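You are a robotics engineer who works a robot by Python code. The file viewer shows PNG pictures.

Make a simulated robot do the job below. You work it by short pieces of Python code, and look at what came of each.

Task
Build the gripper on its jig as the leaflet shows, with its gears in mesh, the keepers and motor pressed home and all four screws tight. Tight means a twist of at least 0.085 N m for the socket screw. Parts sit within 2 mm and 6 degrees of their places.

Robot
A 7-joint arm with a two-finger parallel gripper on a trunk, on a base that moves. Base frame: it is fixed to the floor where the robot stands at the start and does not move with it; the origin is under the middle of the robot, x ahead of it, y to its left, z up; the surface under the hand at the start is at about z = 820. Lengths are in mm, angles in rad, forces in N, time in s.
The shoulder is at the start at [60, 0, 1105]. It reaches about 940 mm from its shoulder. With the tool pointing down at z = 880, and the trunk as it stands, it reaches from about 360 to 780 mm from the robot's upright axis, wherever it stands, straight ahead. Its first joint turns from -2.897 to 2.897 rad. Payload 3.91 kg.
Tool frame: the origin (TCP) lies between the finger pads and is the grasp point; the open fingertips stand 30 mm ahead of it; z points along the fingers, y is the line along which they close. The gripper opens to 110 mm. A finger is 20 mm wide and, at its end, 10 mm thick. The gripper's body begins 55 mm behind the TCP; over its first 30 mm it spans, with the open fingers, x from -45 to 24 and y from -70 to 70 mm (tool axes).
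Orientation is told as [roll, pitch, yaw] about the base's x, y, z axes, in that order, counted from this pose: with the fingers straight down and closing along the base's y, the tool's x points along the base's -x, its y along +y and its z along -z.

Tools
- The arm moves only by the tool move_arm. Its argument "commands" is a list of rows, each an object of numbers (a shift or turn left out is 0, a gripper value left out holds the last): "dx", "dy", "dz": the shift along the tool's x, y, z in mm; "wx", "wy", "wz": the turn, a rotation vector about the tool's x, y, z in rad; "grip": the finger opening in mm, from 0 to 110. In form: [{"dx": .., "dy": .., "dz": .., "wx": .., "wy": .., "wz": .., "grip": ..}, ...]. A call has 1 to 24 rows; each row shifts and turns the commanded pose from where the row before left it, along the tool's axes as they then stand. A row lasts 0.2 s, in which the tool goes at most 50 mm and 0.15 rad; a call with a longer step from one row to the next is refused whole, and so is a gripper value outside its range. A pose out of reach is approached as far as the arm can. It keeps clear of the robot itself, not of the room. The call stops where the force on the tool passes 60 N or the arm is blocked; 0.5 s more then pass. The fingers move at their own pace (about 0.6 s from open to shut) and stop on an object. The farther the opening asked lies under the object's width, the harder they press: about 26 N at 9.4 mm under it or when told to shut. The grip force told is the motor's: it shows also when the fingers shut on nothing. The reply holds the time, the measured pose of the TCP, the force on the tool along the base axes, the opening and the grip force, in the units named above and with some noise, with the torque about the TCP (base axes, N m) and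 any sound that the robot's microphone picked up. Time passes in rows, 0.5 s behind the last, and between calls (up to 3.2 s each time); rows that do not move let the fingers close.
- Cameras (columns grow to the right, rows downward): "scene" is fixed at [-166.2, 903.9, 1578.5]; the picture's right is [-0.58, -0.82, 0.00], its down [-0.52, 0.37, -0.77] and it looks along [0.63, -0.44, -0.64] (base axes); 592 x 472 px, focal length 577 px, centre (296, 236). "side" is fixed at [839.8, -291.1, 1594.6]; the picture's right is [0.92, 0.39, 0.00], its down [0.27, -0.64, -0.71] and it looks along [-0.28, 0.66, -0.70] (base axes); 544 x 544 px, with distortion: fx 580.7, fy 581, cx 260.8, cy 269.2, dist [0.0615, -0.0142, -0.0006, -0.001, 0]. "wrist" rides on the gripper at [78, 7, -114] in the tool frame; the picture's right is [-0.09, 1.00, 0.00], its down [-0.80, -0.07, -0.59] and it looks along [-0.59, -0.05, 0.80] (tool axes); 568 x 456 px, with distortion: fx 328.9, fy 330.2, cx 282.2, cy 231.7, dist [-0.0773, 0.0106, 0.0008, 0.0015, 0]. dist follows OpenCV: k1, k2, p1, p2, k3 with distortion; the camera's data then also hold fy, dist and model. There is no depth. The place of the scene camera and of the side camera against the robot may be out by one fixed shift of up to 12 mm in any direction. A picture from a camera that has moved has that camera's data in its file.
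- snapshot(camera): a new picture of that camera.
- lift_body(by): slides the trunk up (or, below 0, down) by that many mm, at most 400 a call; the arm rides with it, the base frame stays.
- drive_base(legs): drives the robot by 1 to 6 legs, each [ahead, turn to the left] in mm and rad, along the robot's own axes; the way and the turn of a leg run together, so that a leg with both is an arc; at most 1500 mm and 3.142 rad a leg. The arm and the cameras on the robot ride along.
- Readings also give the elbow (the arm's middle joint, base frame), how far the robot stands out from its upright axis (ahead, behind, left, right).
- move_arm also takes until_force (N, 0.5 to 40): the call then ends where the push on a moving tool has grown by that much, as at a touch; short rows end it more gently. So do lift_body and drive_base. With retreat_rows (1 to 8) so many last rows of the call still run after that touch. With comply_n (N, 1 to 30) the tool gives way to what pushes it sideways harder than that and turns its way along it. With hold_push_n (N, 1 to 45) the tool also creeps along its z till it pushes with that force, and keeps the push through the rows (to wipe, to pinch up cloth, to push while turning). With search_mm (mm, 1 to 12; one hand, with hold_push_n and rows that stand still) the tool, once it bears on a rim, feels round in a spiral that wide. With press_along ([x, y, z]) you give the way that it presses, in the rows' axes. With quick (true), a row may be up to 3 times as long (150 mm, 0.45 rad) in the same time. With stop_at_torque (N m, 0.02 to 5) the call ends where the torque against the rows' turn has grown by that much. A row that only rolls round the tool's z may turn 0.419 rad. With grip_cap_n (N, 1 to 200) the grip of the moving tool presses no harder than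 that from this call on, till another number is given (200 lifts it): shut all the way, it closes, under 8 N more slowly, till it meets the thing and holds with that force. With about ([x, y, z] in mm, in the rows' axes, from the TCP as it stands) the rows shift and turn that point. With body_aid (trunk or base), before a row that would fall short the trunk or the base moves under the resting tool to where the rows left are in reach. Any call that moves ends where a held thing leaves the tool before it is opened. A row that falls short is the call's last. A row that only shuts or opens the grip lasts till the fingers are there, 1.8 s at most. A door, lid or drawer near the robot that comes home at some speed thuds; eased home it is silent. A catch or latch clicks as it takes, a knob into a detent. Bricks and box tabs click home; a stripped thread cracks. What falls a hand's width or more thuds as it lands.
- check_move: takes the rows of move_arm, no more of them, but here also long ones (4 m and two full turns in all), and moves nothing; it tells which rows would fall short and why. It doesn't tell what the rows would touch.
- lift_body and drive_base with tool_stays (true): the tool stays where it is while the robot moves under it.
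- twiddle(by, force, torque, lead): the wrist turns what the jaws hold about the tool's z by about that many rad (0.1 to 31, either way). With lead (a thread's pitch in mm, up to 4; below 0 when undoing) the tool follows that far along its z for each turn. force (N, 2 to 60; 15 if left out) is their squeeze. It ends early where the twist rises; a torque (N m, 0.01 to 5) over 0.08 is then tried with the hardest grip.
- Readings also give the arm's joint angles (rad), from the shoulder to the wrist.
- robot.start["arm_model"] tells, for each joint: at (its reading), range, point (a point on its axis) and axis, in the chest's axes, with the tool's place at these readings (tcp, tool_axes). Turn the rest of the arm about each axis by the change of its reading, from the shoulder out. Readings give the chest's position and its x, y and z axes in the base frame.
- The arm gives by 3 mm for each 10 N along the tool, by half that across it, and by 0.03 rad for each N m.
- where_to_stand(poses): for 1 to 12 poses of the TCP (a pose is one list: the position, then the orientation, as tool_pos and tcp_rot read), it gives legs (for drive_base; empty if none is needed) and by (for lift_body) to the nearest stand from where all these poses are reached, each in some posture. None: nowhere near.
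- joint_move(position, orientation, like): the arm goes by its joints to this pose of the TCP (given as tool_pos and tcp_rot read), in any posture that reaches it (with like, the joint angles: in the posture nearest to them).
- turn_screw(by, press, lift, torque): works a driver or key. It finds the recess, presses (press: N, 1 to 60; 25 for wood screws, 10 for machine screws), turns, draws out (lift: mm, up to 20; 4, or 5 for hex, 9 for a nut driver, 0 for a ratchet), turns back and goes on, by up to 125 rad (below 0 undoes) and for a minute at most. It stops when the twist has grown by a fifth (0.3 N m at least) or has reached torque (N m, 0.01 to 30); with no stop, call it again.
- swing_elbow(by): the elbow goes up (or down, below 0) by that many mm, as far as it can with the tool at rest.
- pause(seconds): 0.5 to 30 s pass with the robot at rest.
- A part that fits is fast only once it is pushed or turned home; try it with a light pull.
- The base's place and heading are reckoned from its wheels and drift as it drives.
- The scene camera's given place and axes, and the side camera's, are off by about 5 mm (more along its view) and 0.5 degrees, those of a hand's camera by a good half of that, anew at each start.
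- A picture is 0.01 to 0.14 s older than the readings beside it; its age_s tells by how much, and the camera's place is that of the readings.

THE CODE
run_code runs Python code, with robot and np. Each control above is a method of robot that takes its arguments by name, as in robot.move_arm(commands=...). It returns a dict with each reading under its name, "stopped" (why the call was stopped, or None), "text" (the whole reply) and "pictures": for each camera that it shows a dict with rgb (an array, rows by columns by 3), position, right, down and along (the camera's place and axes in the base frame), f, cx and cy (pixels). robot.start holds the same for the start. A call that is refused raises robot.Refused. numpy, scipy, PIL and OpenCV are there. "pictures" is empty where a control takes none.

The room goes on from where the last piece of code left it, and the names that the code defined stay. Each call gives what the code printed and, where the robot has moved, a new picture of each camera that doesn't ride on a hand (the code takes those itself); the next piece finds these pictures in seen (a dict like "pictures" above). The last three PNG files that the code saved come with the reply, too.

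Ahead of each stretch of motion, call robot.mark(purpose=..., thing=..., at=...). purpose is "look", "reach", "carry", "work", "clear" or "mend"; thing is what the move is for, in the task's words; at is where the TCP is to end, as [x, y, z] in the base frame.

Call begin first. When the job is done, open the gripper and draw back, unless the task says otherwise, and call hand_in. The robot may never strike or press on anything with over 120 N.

Request:
begin()

```text
The code runs in /workdir/runs/start0.
t: 0.0
tool_pos: [486.7, 33.9, 1087.2]
tcp_rot: [0.001, 0.0, 0.0]
ft_force: [0.5, 0.5, -0.2]
ft_torque: [-0.01, 0.02, -0.02]
opening: 110.0
grasp_force: 0.1
joint angles: [-0.063, 0.225, 0.017, 1.97, -0.005, 0.946, 0.084]
elbow: [181.3, 9.0, 1466.3]
trunk travel left (down, up): [-550.0, 60.0]
robot x, y, heading: [0.6, -3.0, -0.004]
stands out: [534.0, 250.0, 265.0, 258.0]
chest position: [-0.5, -0.1, 1104.2]
chest axes: [[1.0, 0.0, 0.0], [0.0, 1.0, -0.0001], [0.0, 0.0001, 1.0]]
at 0 s; pictures: scene, side
```

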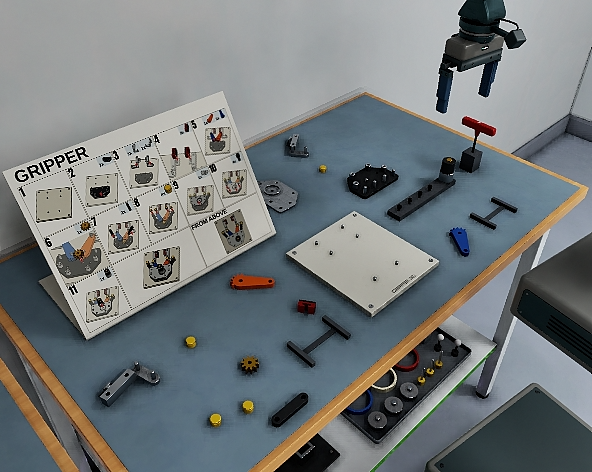

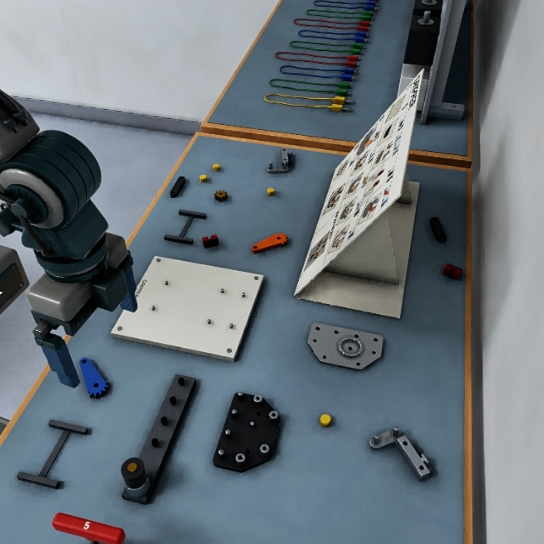

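```python
from PIL import Image
import cv2, json
print(robot.start.keys())
for k,v in robot.start.items():
    if k not in('pictures','text'): print(k,v)
for k,p in robot.start['pictures'].items():
    print(k,{a:b for a,b in p.items() if a!='rgb'})
r=robot.snapshot(camera='wrist')
print(r.keys())
p=r['pictures']['wrist']
print({a:b for a,b in p.items() if a!='rgb'})
Image.fromarray(p['rgb']).resize((1136,912),Image.LANCZOS).save('w0.png')
s=robot.start['pictures']['scene']['rgb']
Image.fromarray(s[80:350,0:290]).resize((290*5,270*5),Image.LANCZOS).save('leaf.png')
```

```text
dict_keys(['stopped', 'text', 't', 'tool_pos', 'tcp_rot', 'ft_force', 'ft_torque', 'opening', 'grasp_force', 'joint angles', 'elbow', 'trunk travel left (down, up)', 'robot x, y, heading', 'stands out', 'chest position', 'chest axes', 'pictures', 'arm_model'])
stopped None
t 0.0
tool_pos [486.7, 33.9, 1087.2]
tcp_rot [0.001, 0.0, 0.0]
ft_force [0.5, 0.5, -0.2]
ft_torque [-0.01, 0.02, -0.02]
opening 110.0
grasp_force 0.1
joint angles [-0.063, 0.225, 0.017, 1.97, -0.005, 0.946, 0.084]
elbow [181.3, 9.0, 1466.3]
trunk travel left (down, up) [-550.0, 60.0]
robot x, y, heading [0.6, -3.0, -0.004]
stands out [534.0, 250.0, 265.0, 258.0]
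chest position [-0.5, -0.1, 1104.2]
chest axes [[1.0, 0.0, 0.0], [0.0, 1.0, -0.0001], [0.0, 0.0001, 1.0]]
arm_model {'at': [-0.06231, 0.2248, 0.01815, 1.97117, -0.00524, 0.94562, 0.0829], 'range': [[-2.86234, 2.86234], [-1.46608, 2.05949], [-2.56563, 2.56563], [0.03491, 2.56563], [-2.86234, 2.86234], [-2.00713, 2.00713], [-3.00197, 3.00197]], 'point': [[60.0, -0.1, -159.9], [60.0, -0.1, 0.1], [85.3, 1.5, 111.2], [181.2, 8.1, 362.1], [293.8, 17.3, 327.2], [486.1, 33.3, 187.9], [486.1, 33.3, 117.9]], 'axis': [[0.0, 0.0001, -1.0], [-0.0623, 0.9981, 0.0001], [0.2225, 0.0138, 0.9748], [-0.0799, 0.9968, 0.0041], [0.8081, 0.0672, -0.5853], [-0.0829, 0.9966, -0.0001], [0.0, -0.0001, -1.0]], 'slides': [False, False, False, False, False, False, False], 'tcp': [486.1, 33.3, -17.1], 'tool_axes': [[-1.0, -0.0001, 0.0], [-0.0001, 1.0, -0.0001], [0.0, -0.0001, -1.0]]}
scene {'position': array([-166.2,  903.9, 1578.5]), 'right': array([-0.5758, -0.8176,  0.    ]), 'down': array([-0.5222,  0.3677, -0.7695]), 'along': array([ 0.6291, -0.443 , -0.6387]), 'f': 576.7, 'cx': 296.0, 'cy': 236.0, 'age_s': 0.081}
wrist {'position': array([ 408.8,   39.8, 1201.9]), 'right': array([0.0891, 0.996 , 0.0015]), 'down': array([ 0.8005, -0.0725,  0.5948]), 'along': array([ 0.5925, -0.0519, -0.8038]), 'f': 328.9, 'cx': 282.2, 'cy': 231.7, 'fy': 330.2, 'dist': array([-0.0773,  0.0106,  0.0008,  0.0015,  0.    ]), 'model': 'radial', 'age_s': 0.094}
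side {'position': array([ 839.8, -291.1, 1594.6]), 'right': array([0.9215, 0.3885, 0.    ]), 'down': array([ 0.2719, -0.6449, -0.7143]), 'along': array([-0.2775,  0.6582, -0.6998]), 'f': 580.7, 'cx': 260.8, 'cy': 269.2, 'fy': 581.0, 'dist': array([ 0.0615, -0.0142, -0.0006, -0.001 ,  0.    ]), 'model': 'radial', 'age_s': 0.102}
dict_keys(['stopped', 'text', 'taken', 'pictures'])
{'position': array([ 408.8,   39.8, 1201.9]), 'right': array([0.0891, 0.996 , 0.0015]), 'down': array([ 0.8005, -0.0725,  0.5948]), 'along': array([ 0.5925, -0.0519, -0.8038]), 'f': 328.9, 'cx': 282.2, 'cy': 231.7, 'fy': 330.2, 'dist': array([-0.0773,  0.0106,  0.0008,  0.0015,  0.    ]), 'model': 'radial', 'age_s': 0.094}
at 0 s; pictures: w0.png, leaf.png
```

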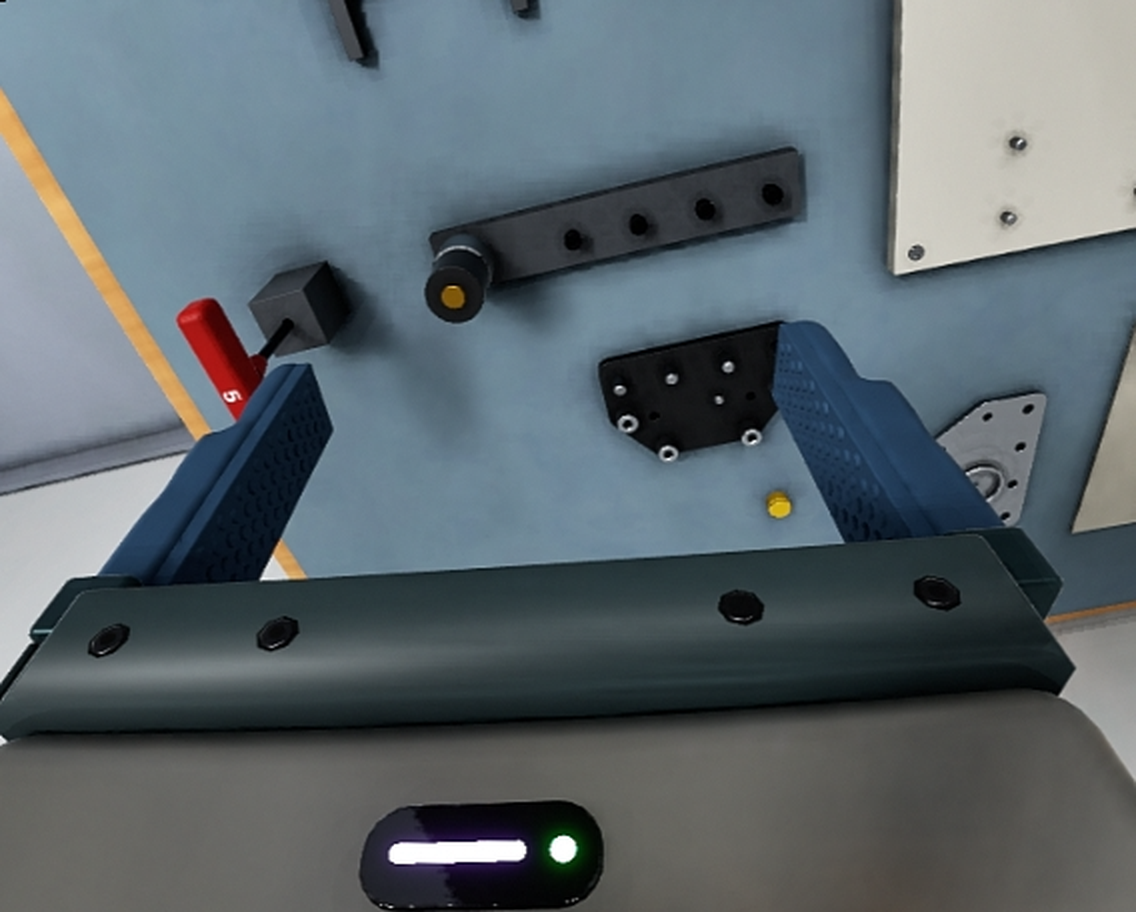

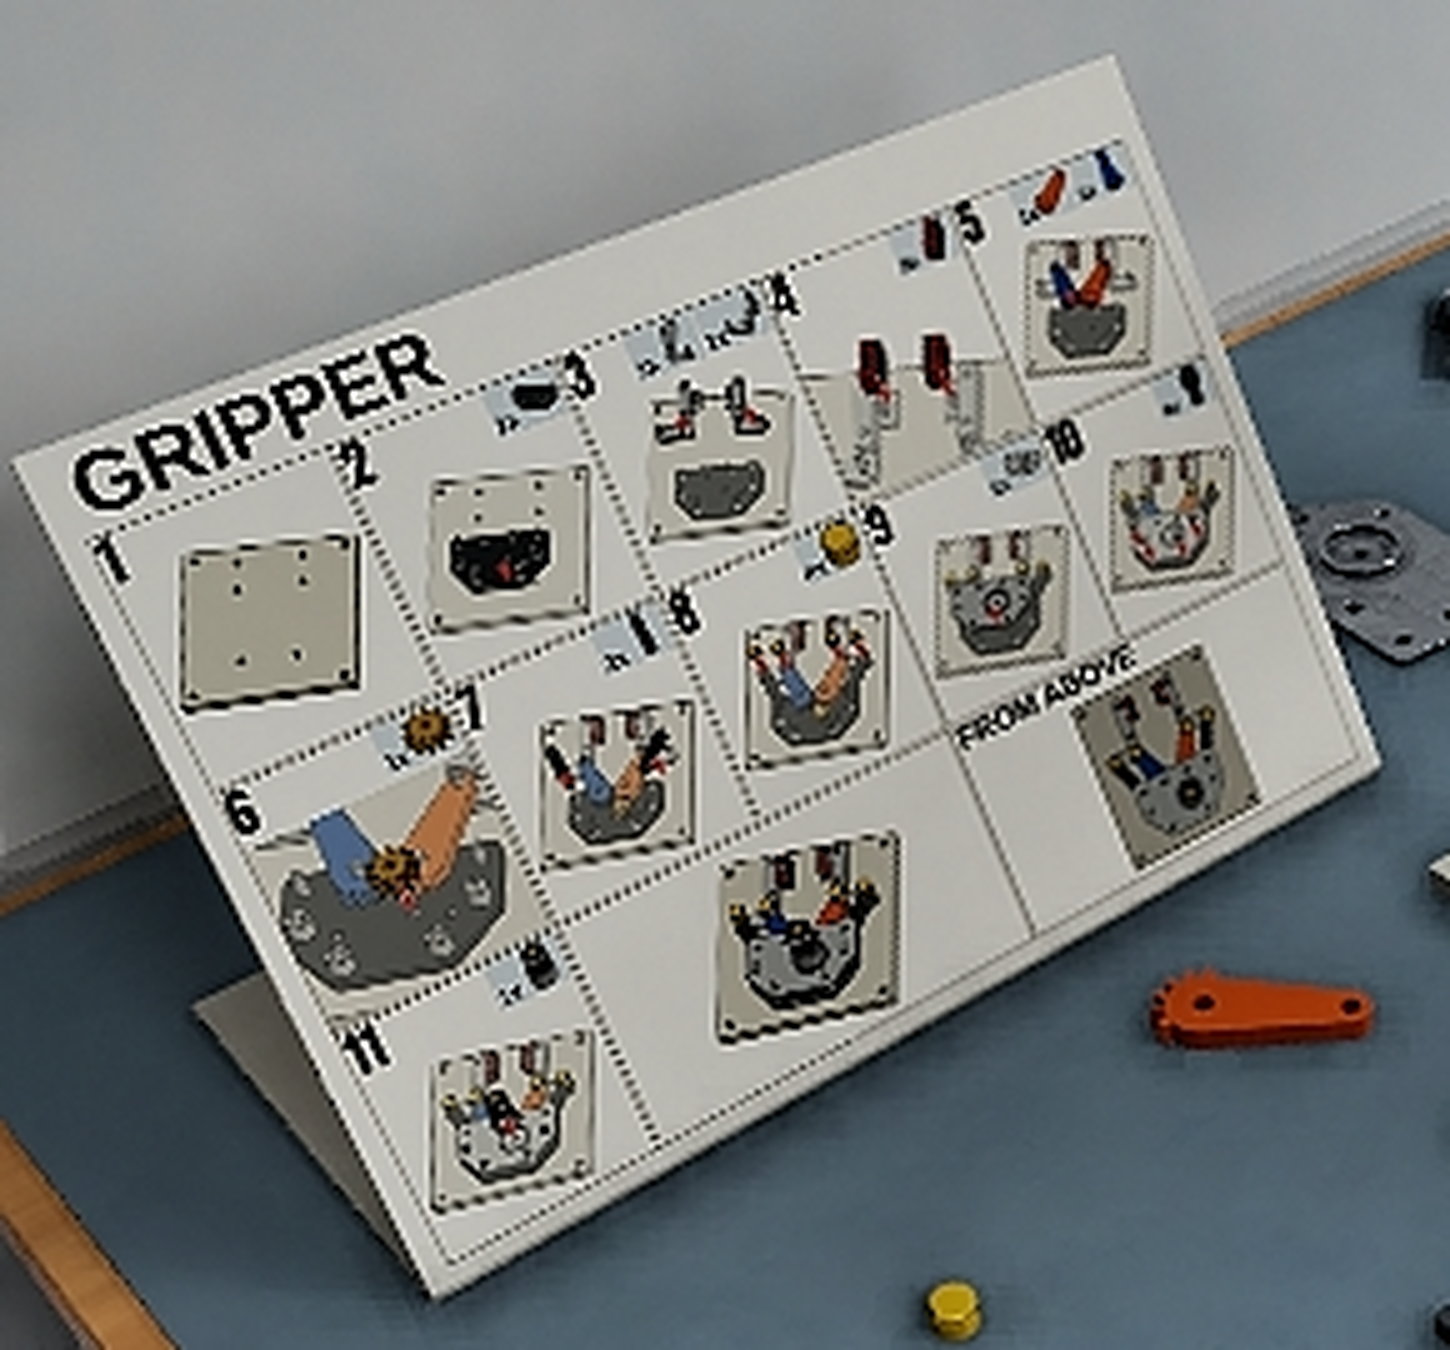

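```python
import time
from scipy.spatial.transform import Rotation as Rot
def snap(cam,n=1):
    ps=[robot.snapshot(camera=cam)['pictures'][cam] for i in range(n)]
    p=dict(ps[-1])
    if n>1:
        p['rgb']=np.clip(np.mean([q['rgb'].astype(float) for q in ps],0)+.5,0,255).astype(np.uint8)
        for k in ('position','right','down','along'):
            p[k]=np.mean([q[k] for q in ps],0)
    return p
def camK(p):
    K=np.array([[p['f'],0,p['cx']],[0,p.get('fy',p['f']),p['cy']],[0,0,1.]])
    d=np.array(p.get('dist',np.zeros(5)),float)
    return K,d
def camR(p):
    R=np.array([p['right'],p['down'],p['along']],float)
    u,s,vt=np.linalg.svd(R); return u@vt
def ray(p,uv):
    K,d=camK(p)
    uv=np.array(uv,float).reshape(-1,1,2)
    n=cv2.undistortPointsIter(uv,K,d,None,None,(3,50,1e-9)).reshape(-1,2)
    v=np.c_[n,np.ones(len(n))]@camR(p)
    return v/np.linalg.norm(v,axis=1,keepdims=True)
def onz(p,uv,z):
    v=ray(p,uv); o=np.array(p['position'])
    t=(z-o[2])/v[:,2]
    return (o+v*t[:,None]).squeeze()
def proj(p,X):
    K,d=camK(p); X=np.array(X,float).reshape(-1,3)
    Xc=(X-np.array(p['position']))@camR(p).T
    return cv2.projectPoints(Xc,np.zeros(3),np.zeros(3),K,d)[0].reshape(-1,2).squeeze()
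def tri(obs):
    A=np.zeros((3,3));b=np.zeros(3)
    for p,uv in obs:
        v=ray(p,uv)[0];M=np.eye(3)-np.outer(v,v);A+=M;b+=M@np.array(p['position'])
    X=np.linalg.solve(A,b)
    return X,[np.round(proj(p,X)-np.array(uv),2) for p,uv in obs]
def crop(p,x0,y0,x1,y1,s,name,gam=1.0,grid=0):
    im=p['rgb'] if isinstance(p,dict) else p
    c=im[y0:y1,x0:x1]
    if gam!=1: c=(255*(c/255.)**gam).astype(np.uint8)
    c=cv2.resize(c,None,fx=s,fy=s,interpolation=cv2.INTER_CUBIC)
    if grid:
        for x in range((x0//grid+1)*grid,x1,grid):
            X=int((x-x0+.5)*s);cv2.line(c,(X,0),(X,8),(255,255,0),1);cv2.putText(c,str(x),(X-12,22),0,.4,(255,255,0),1)
        for y in range((y0//grid+1)*grid,y1,grid):
            Y=int((y-y0+.5)*s);cv2.line(c,(0,Y),(8,Y),(255,255,0),1);cv2.putText(c,str(y),(10,Y+4),0,.4,(255,255,0),1)
    Image.fromarray(c).save(name)
def ortho(p,x0,x1,y0,y1,z,s,name=None,gam=1.0,grid=20):
    # top view: picture up = +x, picture left=+y
    W=int((y1-y0)*s);H=int((x1-x0)*s)
    yy=y1-(np.arange(W)+.5)/s; xx=x1-(np.arange(H)+.5)/s
    Y,X=np.meshgrid(yy,xx)
    uv=proj(p,np.c_[X.ravel(),Y.ravel(),np.full(X.size,z)]).reshape(H,W,2).astype(np.float32)
    c=cv2.remap(p['rgb'],uv[...,0],uv[...,1],cv2.INTER_CUBIC)
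    if gam!=1: c=(255*(c/255.)**gam).astype(np.uint8)
    if grid:
        for x in range(int(np.ceil(x0/grid))*grid,int(x1)+1,grid):
            r=int((x1-x)*s);cv2.line(c,(0,r),(8,r),(255,255,0),1);cv2.putText(c,str(x),(10,r+4),0,.4,(255,255,0),1)
        for y in range(int(np.ceil(y0/grid))*grid,int(y1)+1,grid):
            q=int((y1-y)*s);cv2.line(c,(q,0),(q,8),(255,255,0),1);cv2.putText(c,str(y),(q-12,22),0,.4,(255,255,0),1)
    if name: Image.fromarray(c).save(name)
    return c
t0=time.time()
SC0=snap('scene',8);SD0=snap('side',8);W0=snap('wrist',4)
print(time.time()-t0)
crop(SC0,220,100,560,340,4,'a.png',0.8,20)
crop(SD0,0,300,480,544,3,'b.png',0.8,20)
crop(SD0,130,130,490,330,4,'c.png',0.8,20)
```

```text
13.662200927734375
at 0 s; pictures: a.png, b.png, c.png
```

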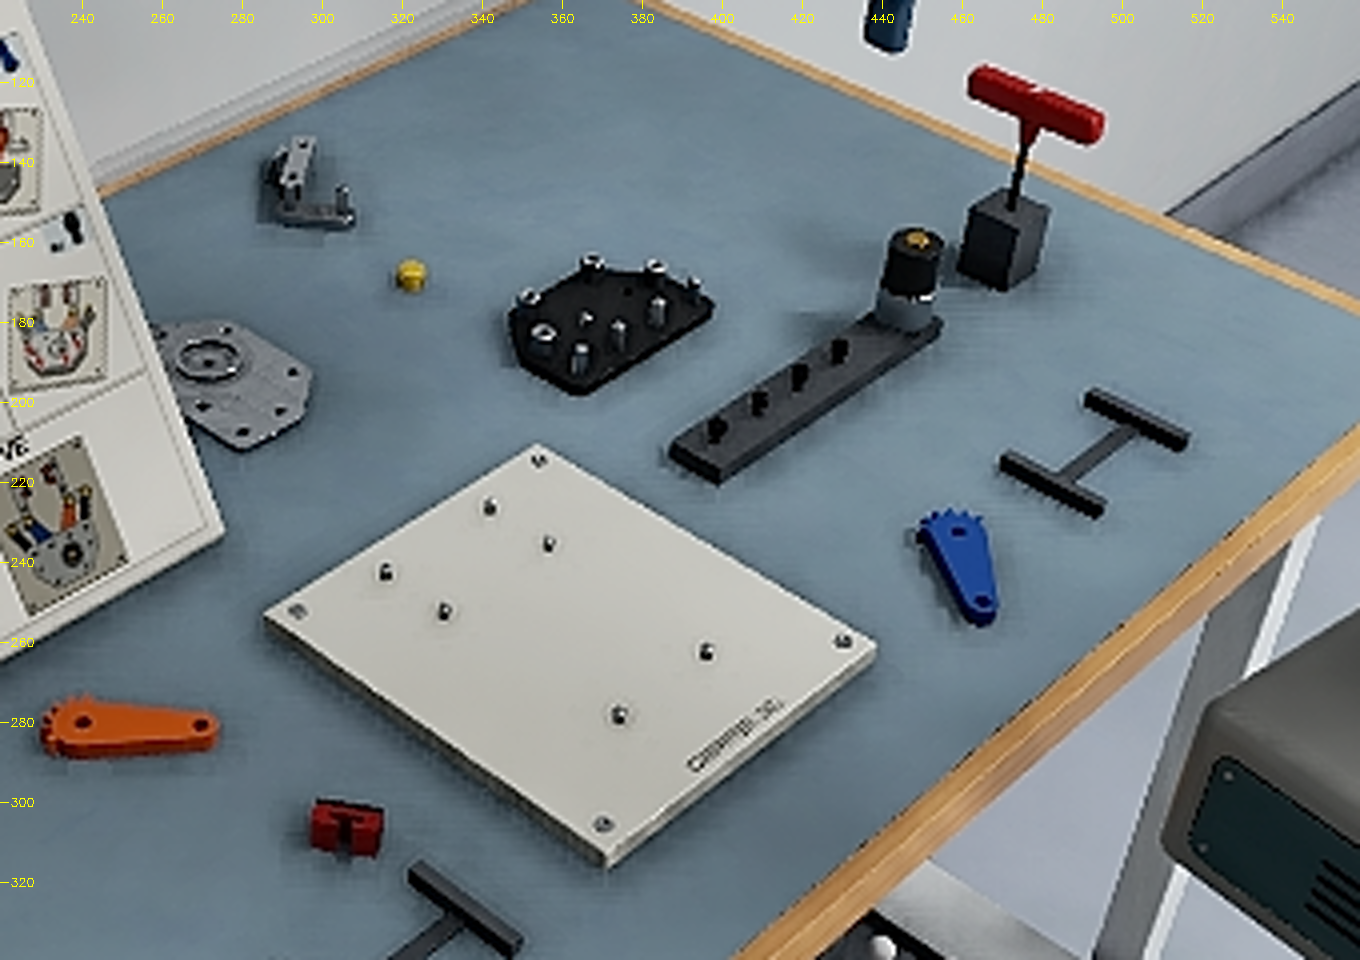

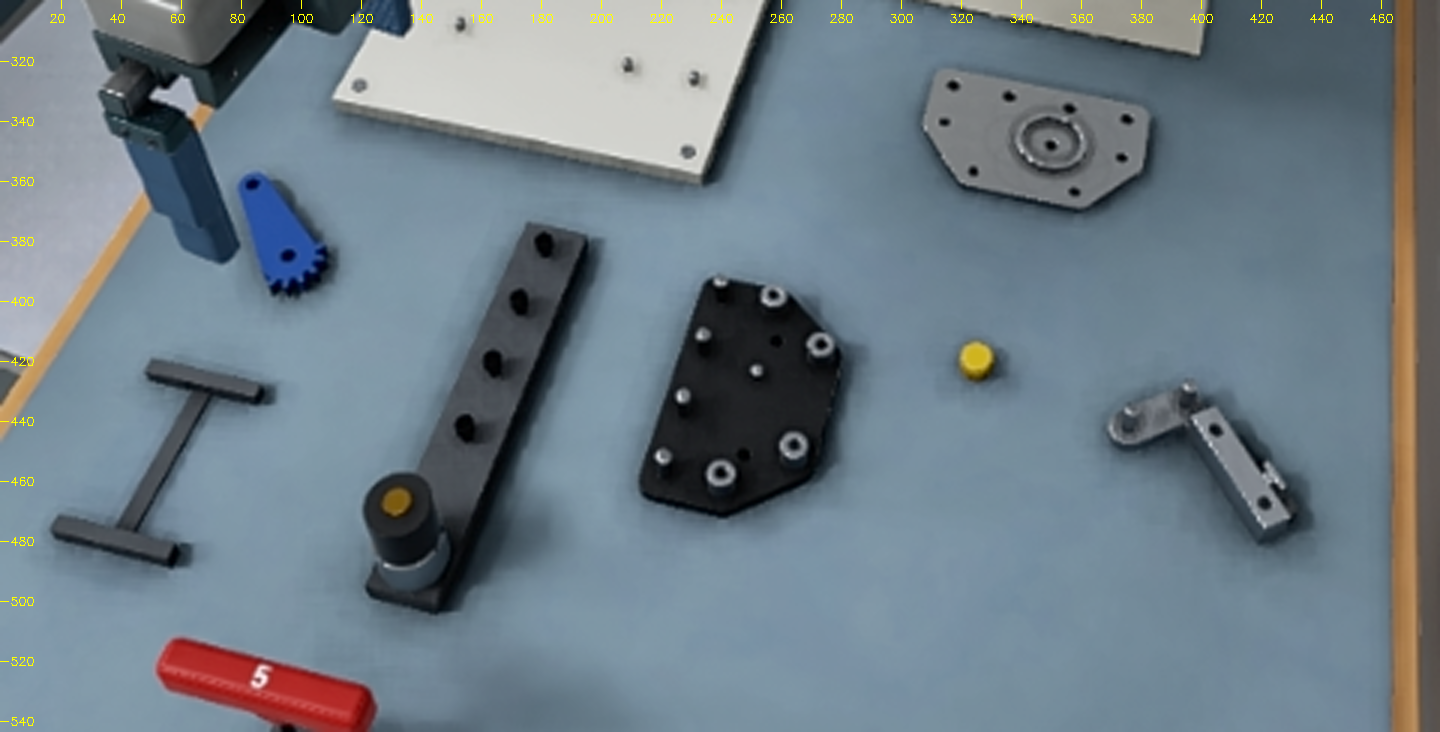

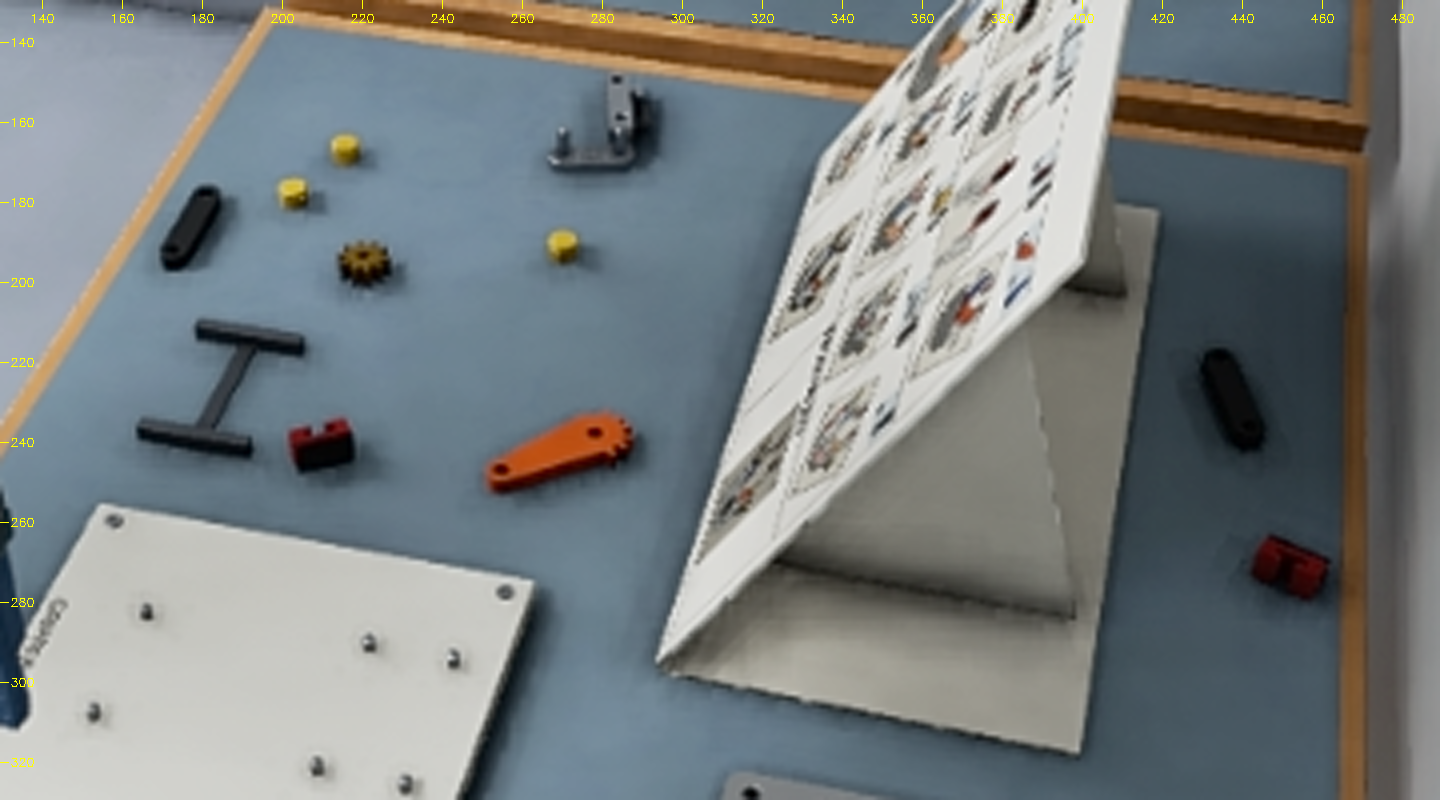

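```python
a=ortho(SD0,250,1000,-150,900,820,1.3,'a.png',0.8,50)
b=ortho(SC0,250,1000,-150,900,820,1.3,'b.png',0.8,50)
src=np.float32([[2.5,170.5],[222.5,91],[275.5,232.5],[86.5,339.5]])
dst=np.float32([[0,0],[1500,0],[1500,1060],[0,1060]])
Hm=cv2.getPerspectiveTransform(src,dst)
Image.fromarray(cv2.warpPerspective(SC0['rgb'],Hm,(1500,1060),flags=cv2.INTER_CUBIC)).save('c.png')
```

```text
at 0 s; pictures: a.png, b.png, c.png
```

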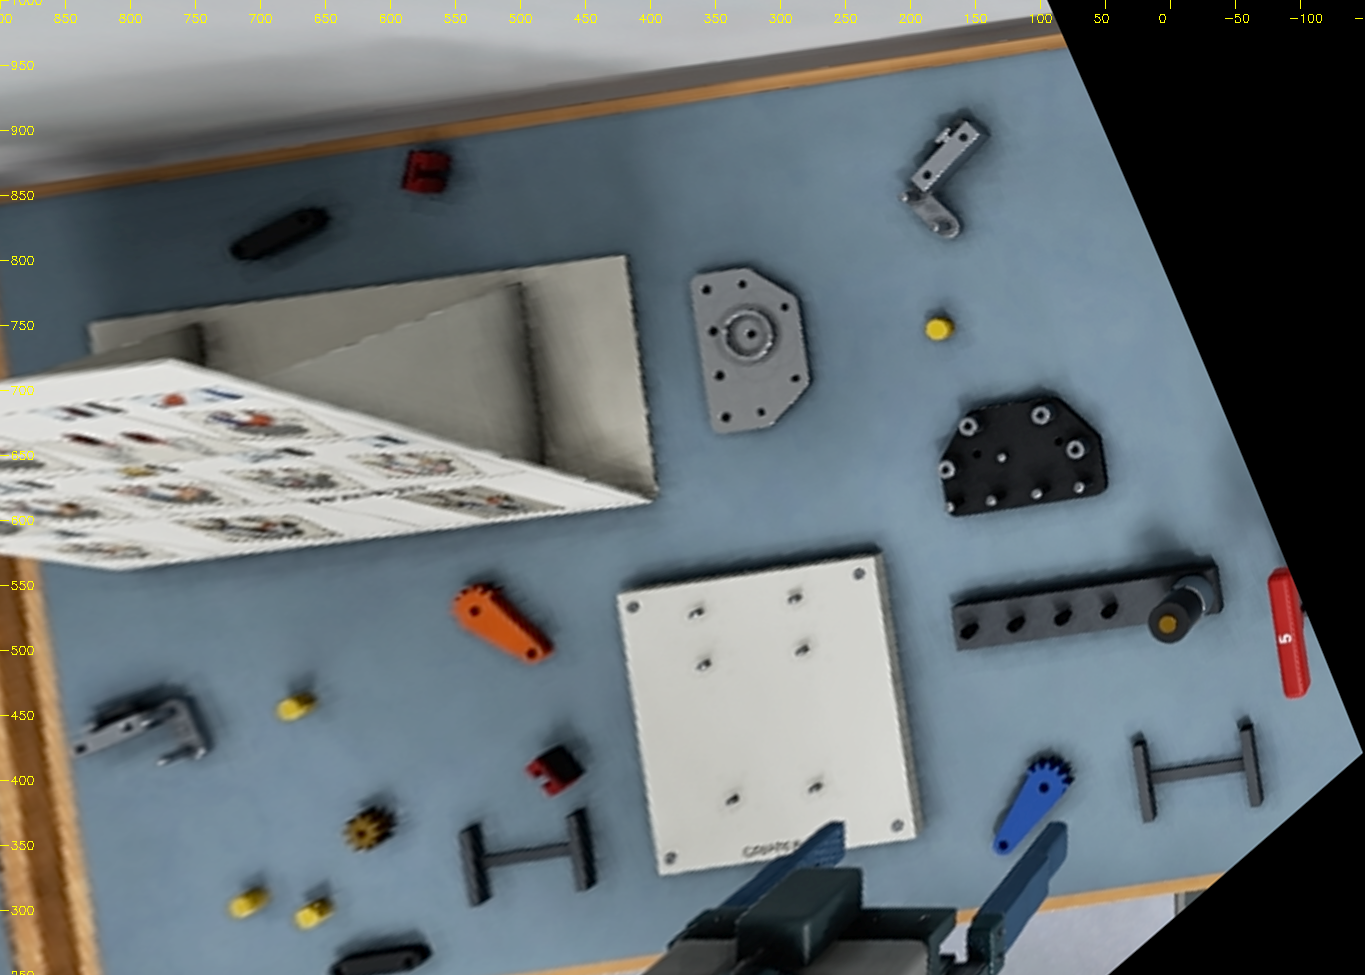

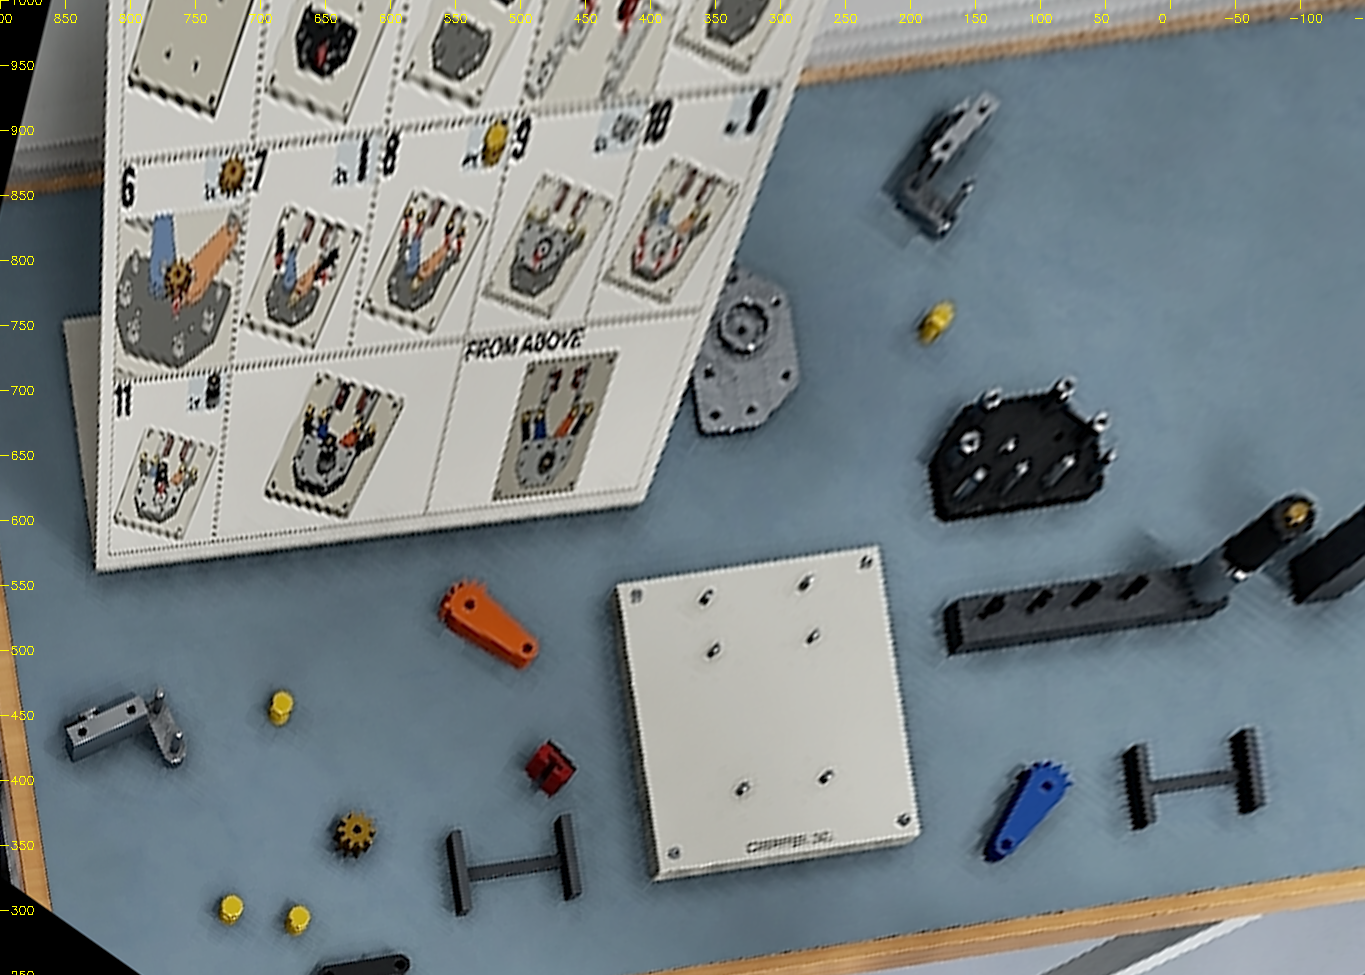

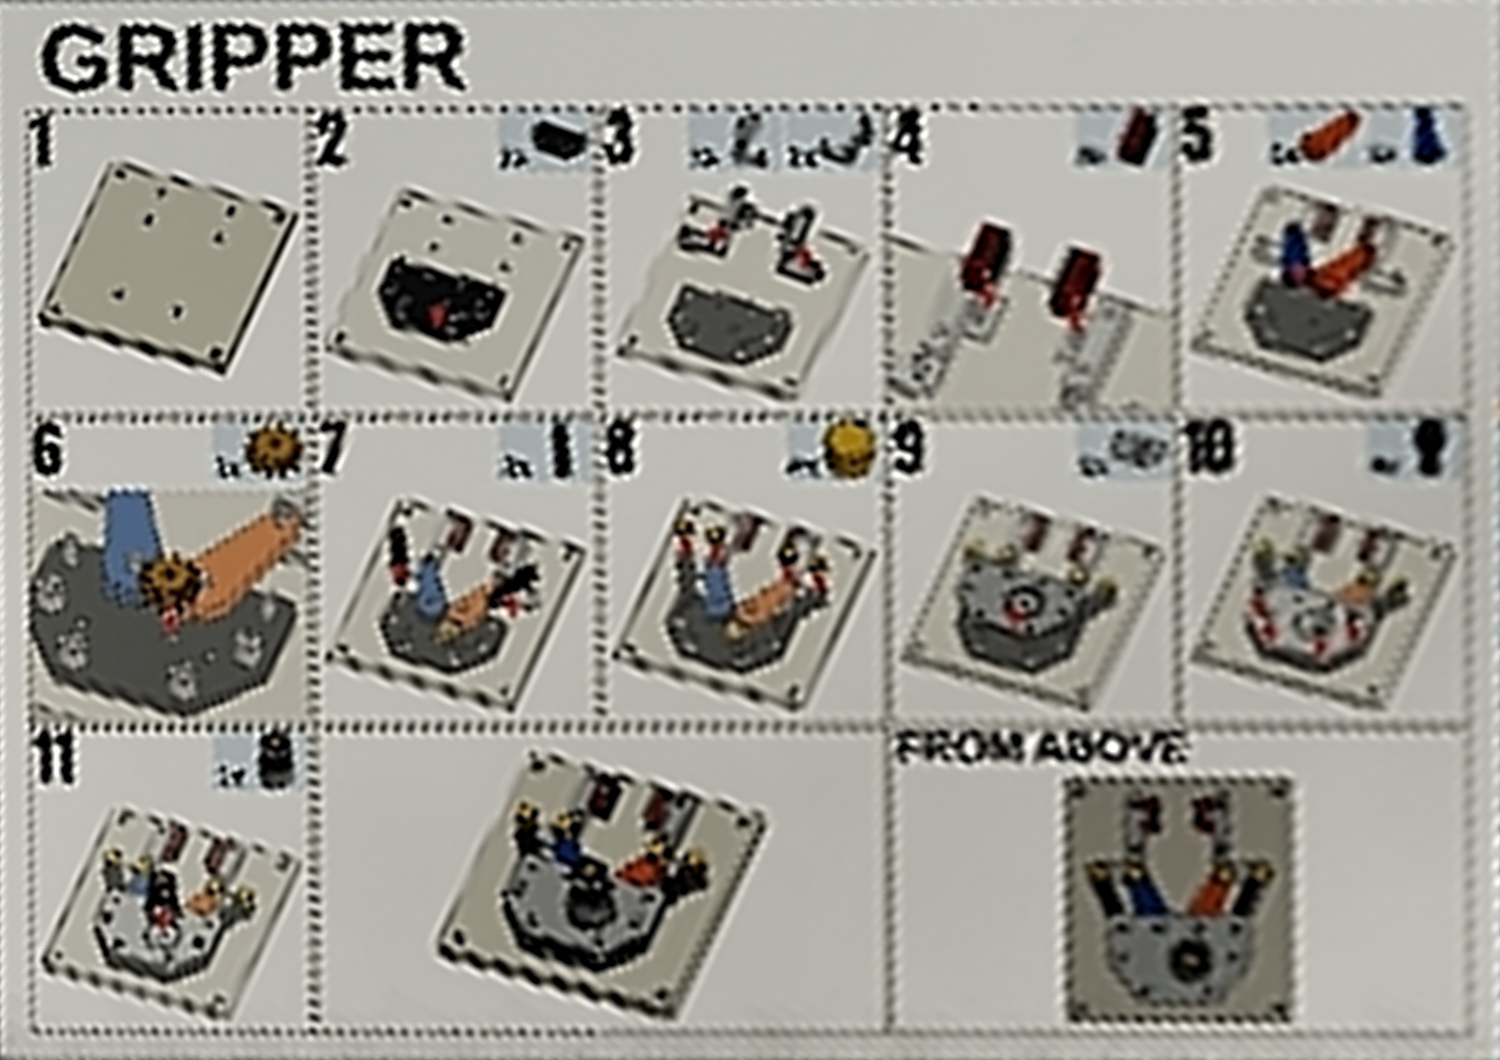

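```python
crop(SC0,292,222,592,472,4,'a.png',0.7,20)
crop(SC0,70,300,350,450,5,'b.png',0.8,20)
for P in ([870,575,850],[820,685,850],[870,180,850],[440,800,850],[260,610,850],[640,110,850],[450,300,860],[520,-120,950],[730,320,850]):
    r=robot.where_to_stand(poses=[P+[0,0,0]])
    print(P,r['text'] if isinstance(r,dict) else r)
```

```text
[870, 575, 850] legs: None
by: None
[820, 685, 850] legs: None
by: None
[870, 180, 850] legs: [[0.0, -0.541], [874.6, 0.0], [0.0, 0.541]]
by: 0.0
[440, 800, 850] legs: [[0.0, -1.405], [-456.2, 0.0], [0.0, 1.405]]
by: 0.0
[260, 610, 850] legs: [[0.0, -1.571], [-75.0, 0.0], [0.0, 1.571]]
by: 0.0
[640, 110, 850] legs: []
by: 0.0
[450, 300, 860] legs: []
by: 0.0
[520, -120, 950] legs: []
by: 0.0
[730, 320, 850] legs: [[0.0, -1.571], [-225.0, 0.0], [0.0, 1.571]]
by: 0.0
at 0 s; pictures: scene, side, a.png, b.png
```

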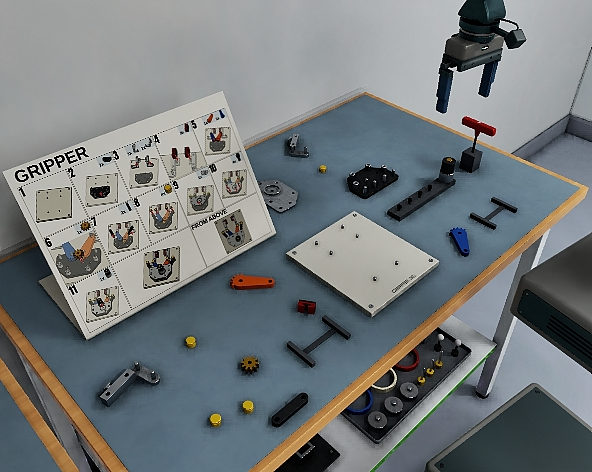

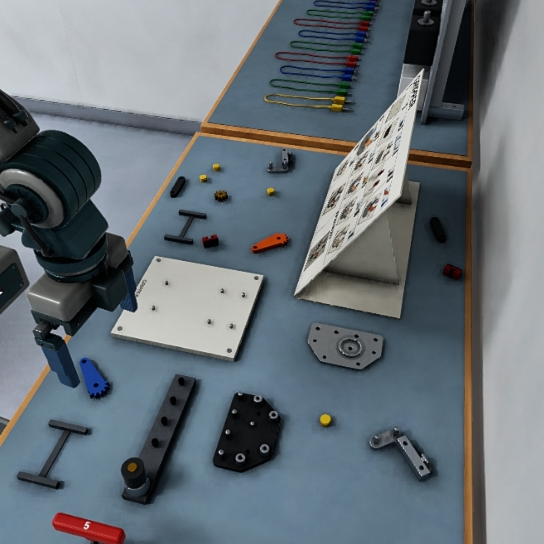

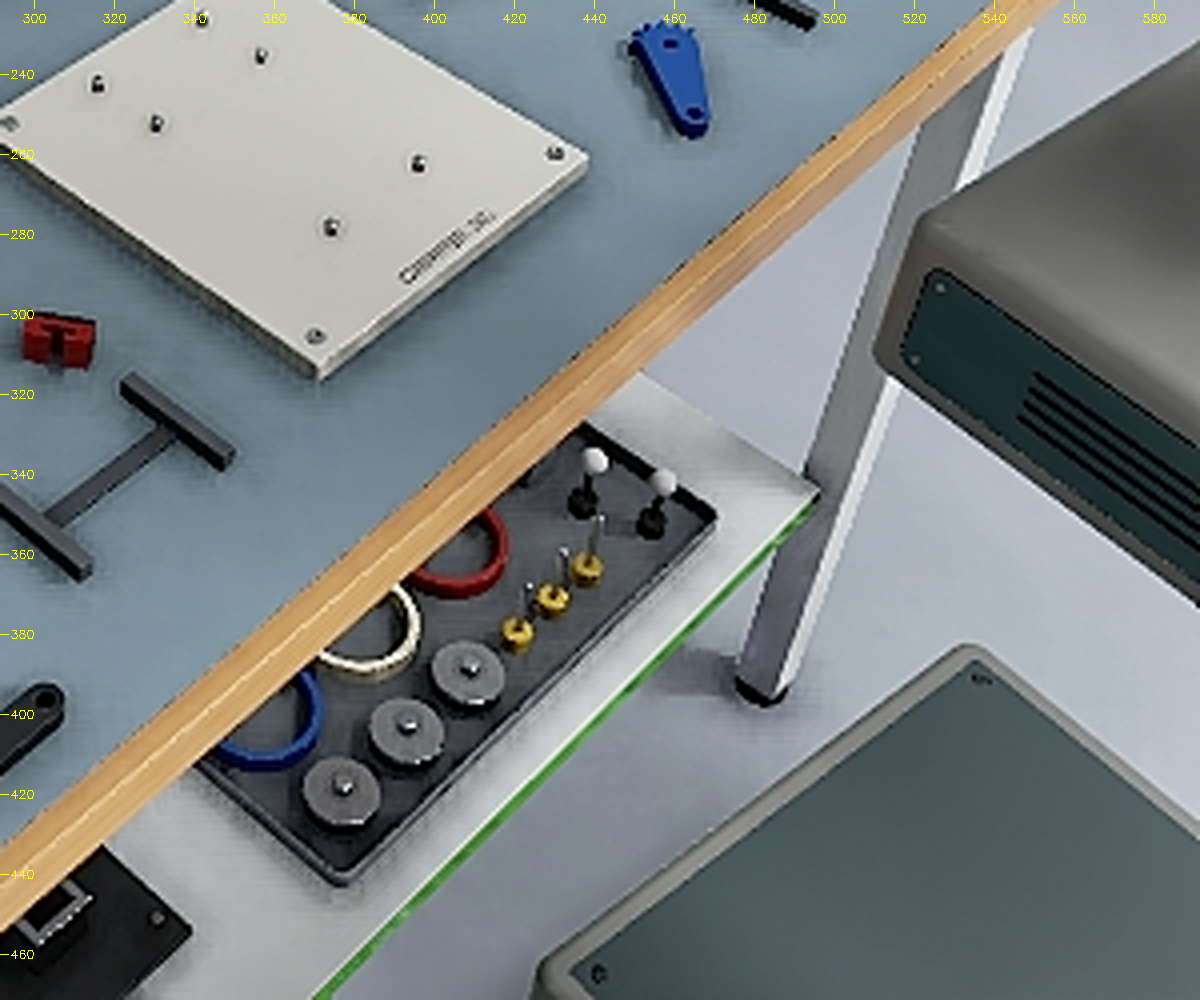

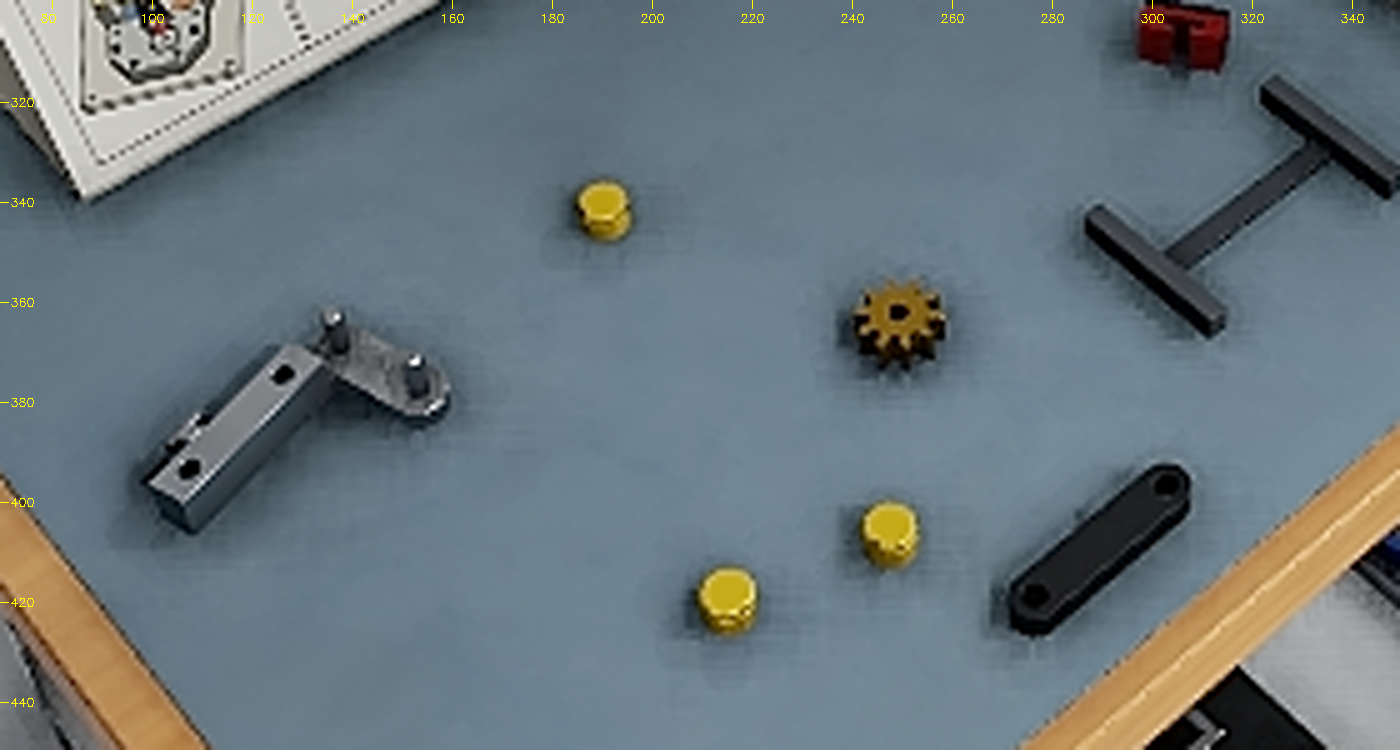

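```python
np.set_printoptions(precision=2,suppress=True,linewidth=160)
# jig pins / corners: (scene, side)
pairs={'pinA':((342,226),(231,325.5)),'pinB':((356.5,235),(209,321)),'pinC':((316,242),(243,294)),'pinD':((330.5,252),(222,290)),
'pinE':((396,262),(153,307.5)),'pinF':((374.3,278),(166,282)),
'screwFR':((354.2,214.5),(229,350)),'screwFL':((293.7,252),(255.7,277.5)),'screwNR':((430.3,259.7),(119.3,328)),'screwNL':((370.3,305.5),(158,259.5)),
'leafTR':((222.5,91),(400,195)),'leafBR':((275.5,232.5),(293.5,294)),'leafBL':((86.5,339.5),(334.5,169)),'leafTL':((2.5,170.5),(423,70)),
'motor':((449,159.3),(131.7,466.7)),'key':((478.5,122),(86.5,525))}
for k,(a,b) in pairs.items():
    print(k,*tri([(SC0,a),(SD0,b)]))
print('table corners',onz(SC0,[(367,92.5),(588,188)],820))
print('front edge',onz(SC0,[(436,325),(300,438),(520,247)],820))
print('back edge',onz(SD0,[(470,200),(470,300),(472,540)],820))
for z in (150,200,250,300,350):
    print(z,'base corners',onz(SC0,[(533.5,383),(425,463)],z))
for z in (200,250,300,350):
    print(z,'shelf',onz(SC0,[(496,344),(371,471)],z))
print('leg foot',onz(SC0,[(482,396)],0))
for z in (800,850,900,950):
    print(z,'box',onz(SC0,[(521,274),(590,234),(510,308)],z))
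```

```text
pinA [543.39 284.86 827.4 ] [array([0.88, 0.27]), array([ 1.05, -0.39])]
pinB [503.81 279.06 827.29] [array([0.74, 0.2 ]), array([ 0.86, -0.29])]
pinC [532.42 360.24 827.94] [array([1.01, 0.36]), array([ 1.1 , -0.45])]
pinD [492.59 354.7  827.23] [array([0.84, 0.27]), array([ 0.9 , -0.33])]
pinE [397.96 268.81 826.5 ] [array([0.42, 0.08]), array([ 0.46, -0.11])]
pinF [388.05 332.76 826.73] [array([0.51, 0.12]), array([ 0.52, -0.14])]
screwFR [561.56 237.17 825.19] [array([0.71, 0.21]), array([ 0.91, -0.33])]
screwFL [535.95 411.77 824.28] [array([1.34, 0.53]), array([ 1.39, -0.61])]
screwNR [366.96 207.45 823.65] [array([0.11, 0.01]), array([ 0.12, -0.02])]
screwNL [341.47 382.77 822.94] [array([0.4 , 0.09]), array([ 0.37, -0.1 ])]
leafTR [ 763.69  419.84 1078.5 ] [array([1.53, 1.26]), array([ 2.09, -1.65])]
leafBR [613.78 404.23 818.64] [array([0.97, 0.43]), array([ 1.08, -0.53])]
leafBL [561.05 822.7  813.82] [array([2.55, 1.49]), array([ 1.74, -1.3 ])]
leafTL [ 711.97  838.84 1076.9 ] [array([4.13, 3.75]), array([ 2.95, -3.51])]
motor [544.72 -20.38 879.5 ] [array([0.28, 0.02]), array([ 0.48, -0.12])]
key [ 559.12 -118.57  936.56] [array([ 0.37, -0.01]), array([ 0.77, -0.18])]
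table corners [[1000.97 -173.42  820.  ]
 [ 336.78 -267.73  820.  ]]
front edge [[243.13 318.3  820.  ]
 [203.12 636.73 820.  ]
 [292.97  29.03 820.  ]]
back edge [[864.84 807.93 820.  ]
 [909.75 510.53 820.  ]
 [972.99  87.29 820.  ]]
150 base corners [[ 276.81 -269.98  150.  ]
 [ 281.03  173.87  150.  ]]
200 base corners [[ 261.3  -228.89  200.  ]
 [ 265.38  199.42  200.  ]]
250 base corners [[ 245.8  -187.8   250.  ]
 [ 249.72  224.97  250.  ]]
300 base corners [[ 230.29 -146.72  300.  ]
 [ 234.07  250.53  300.  ]]
350 base corners [[ 214.79 -105.63  350.  ]
 [ 218.42  276.08  350.  ]]
200 shelf [[ 417.84 -254.36  200.  ]
 [ 328.1   325.53  200.  ]]
250 shelf [[ 396.66 -212.35  250.  ]
 [ 310.17  346.51  250.  ]]
300 shelf [[ 375.48 -170.34  300.  ]
 [ 292.24  367.49  300.  ]]
350 shelf [[ 354.29 -128.33  350.  ]
 [ 274.31  388.47  350.  ]]
leg foot [ 386.8  -216.24    0.  ]
800 box [[ 251.71   70.73  800.  ]
 [ 246.8  -150.15  800.  ]
 [ 204.93  161.66  800.  ]]
850 box [[224.87 124.24 850.  ]
 [220.27 -82.45 850.  ]
 [181.09 209.33 850.  ]]
900 box [[198.03 177.75 900.  ]
 [193.75 -14.75 900.  ]
 [157.26 257.01 900.  ]]
950 box [[171.19 231.26 950.  ]
 [167.22  52.94 950.  ]
 [133.42 304.68 950.  ]]
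at 0 s; pictures: none, as the robot has not moved
```

```python
TH=np.radians(8.3)
nv=np.array([np.cos(TH),np.sin(TH),0]);tv=np.array([-np.sin(TH),np.cos(TH),0])
def nt(p): p=np.array(p,float); return np.array([p[:2]@nv[:2],p[:2]@tv[:2]])
def fromnt(n,t,z): return n*nv+t*tv+np.array([0,0,z])
def legs_end(legs,s=(0.6,-3,-0.004)):
    x,y,h=s
    for a,w in legs:
        if abs(w)<1e-9: x+=a*np.cos(h);y+=a*np.sin(h)
        else:
            x+=a/w*(np.sin(h+w)-np.sin(h));y+=-a/w*(np.cos(h+w)-np.cos(h));h+=w
    return np.array([x,y,h])
for n in (760,780,800,820,840,860,880,900,920):
    P=fromnt(n,400,850)
    r=robot.where_to_stand(poses=[list(P)+[0,0,TH]])
    print(n,r['legs'],r['by'], None if r['legs'] is None else (legs_end(r['legs']),nt(legs_end(r['legs']))))
for pitch in (-0.2,-0.4,-0.6,-0.8,-1.0):
    P=fromnt(939,437,850)
    r=robot.where_to_stand(poses=[list(P)+[0,pitch,TH]])
    print(pitch,r['legs'],r['by'], None if r['legs'] is None else (legs_end(r['legs']),nt(legs_end(r['legs']))))
```

```text
760 [[0.0, -1.571], [-300.0, 0.0], [0.0, 1.571]] 0.0 (array([  1.86, 297.  ,  -0.  ]), array([ 44.72, 293.62]))
780 [[0.0, -1.571], [-300.0, 0.0], [0.0, 1.571]] 0.0 (array([  1.86, 297.  ,  -0.  ]), array([ 44.72, 293.62]))
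800 [[0.0, -1.571], [-375.0, 0.0], [0.0, 1.833]] 0.0 (array([  2.18, 372.  ,   0.26]), array([ 55.85, 367.79]))
820 None None None
840 None None None
860 None None None
880 None None None
900 None None None
920 None None None
-0.2 None None None
-0.4 None None None
-0.6 None None None
-0.8 [[0.0, -1.571], [-375.0, 0.0], [0.0, 1.833]] -100.0 (array([  2.18, 372.  ,   0.26]), array([ 55.85, 367.79]))
-1.0 [[0.0, -1.571], [-375.0, 0.0], [0.0, 1.833]] -100.0 (array([  2.18, 372.  ,   0.26]), array([ 55.85, 367.79]))
at 0 s; pictures: scene, side
```

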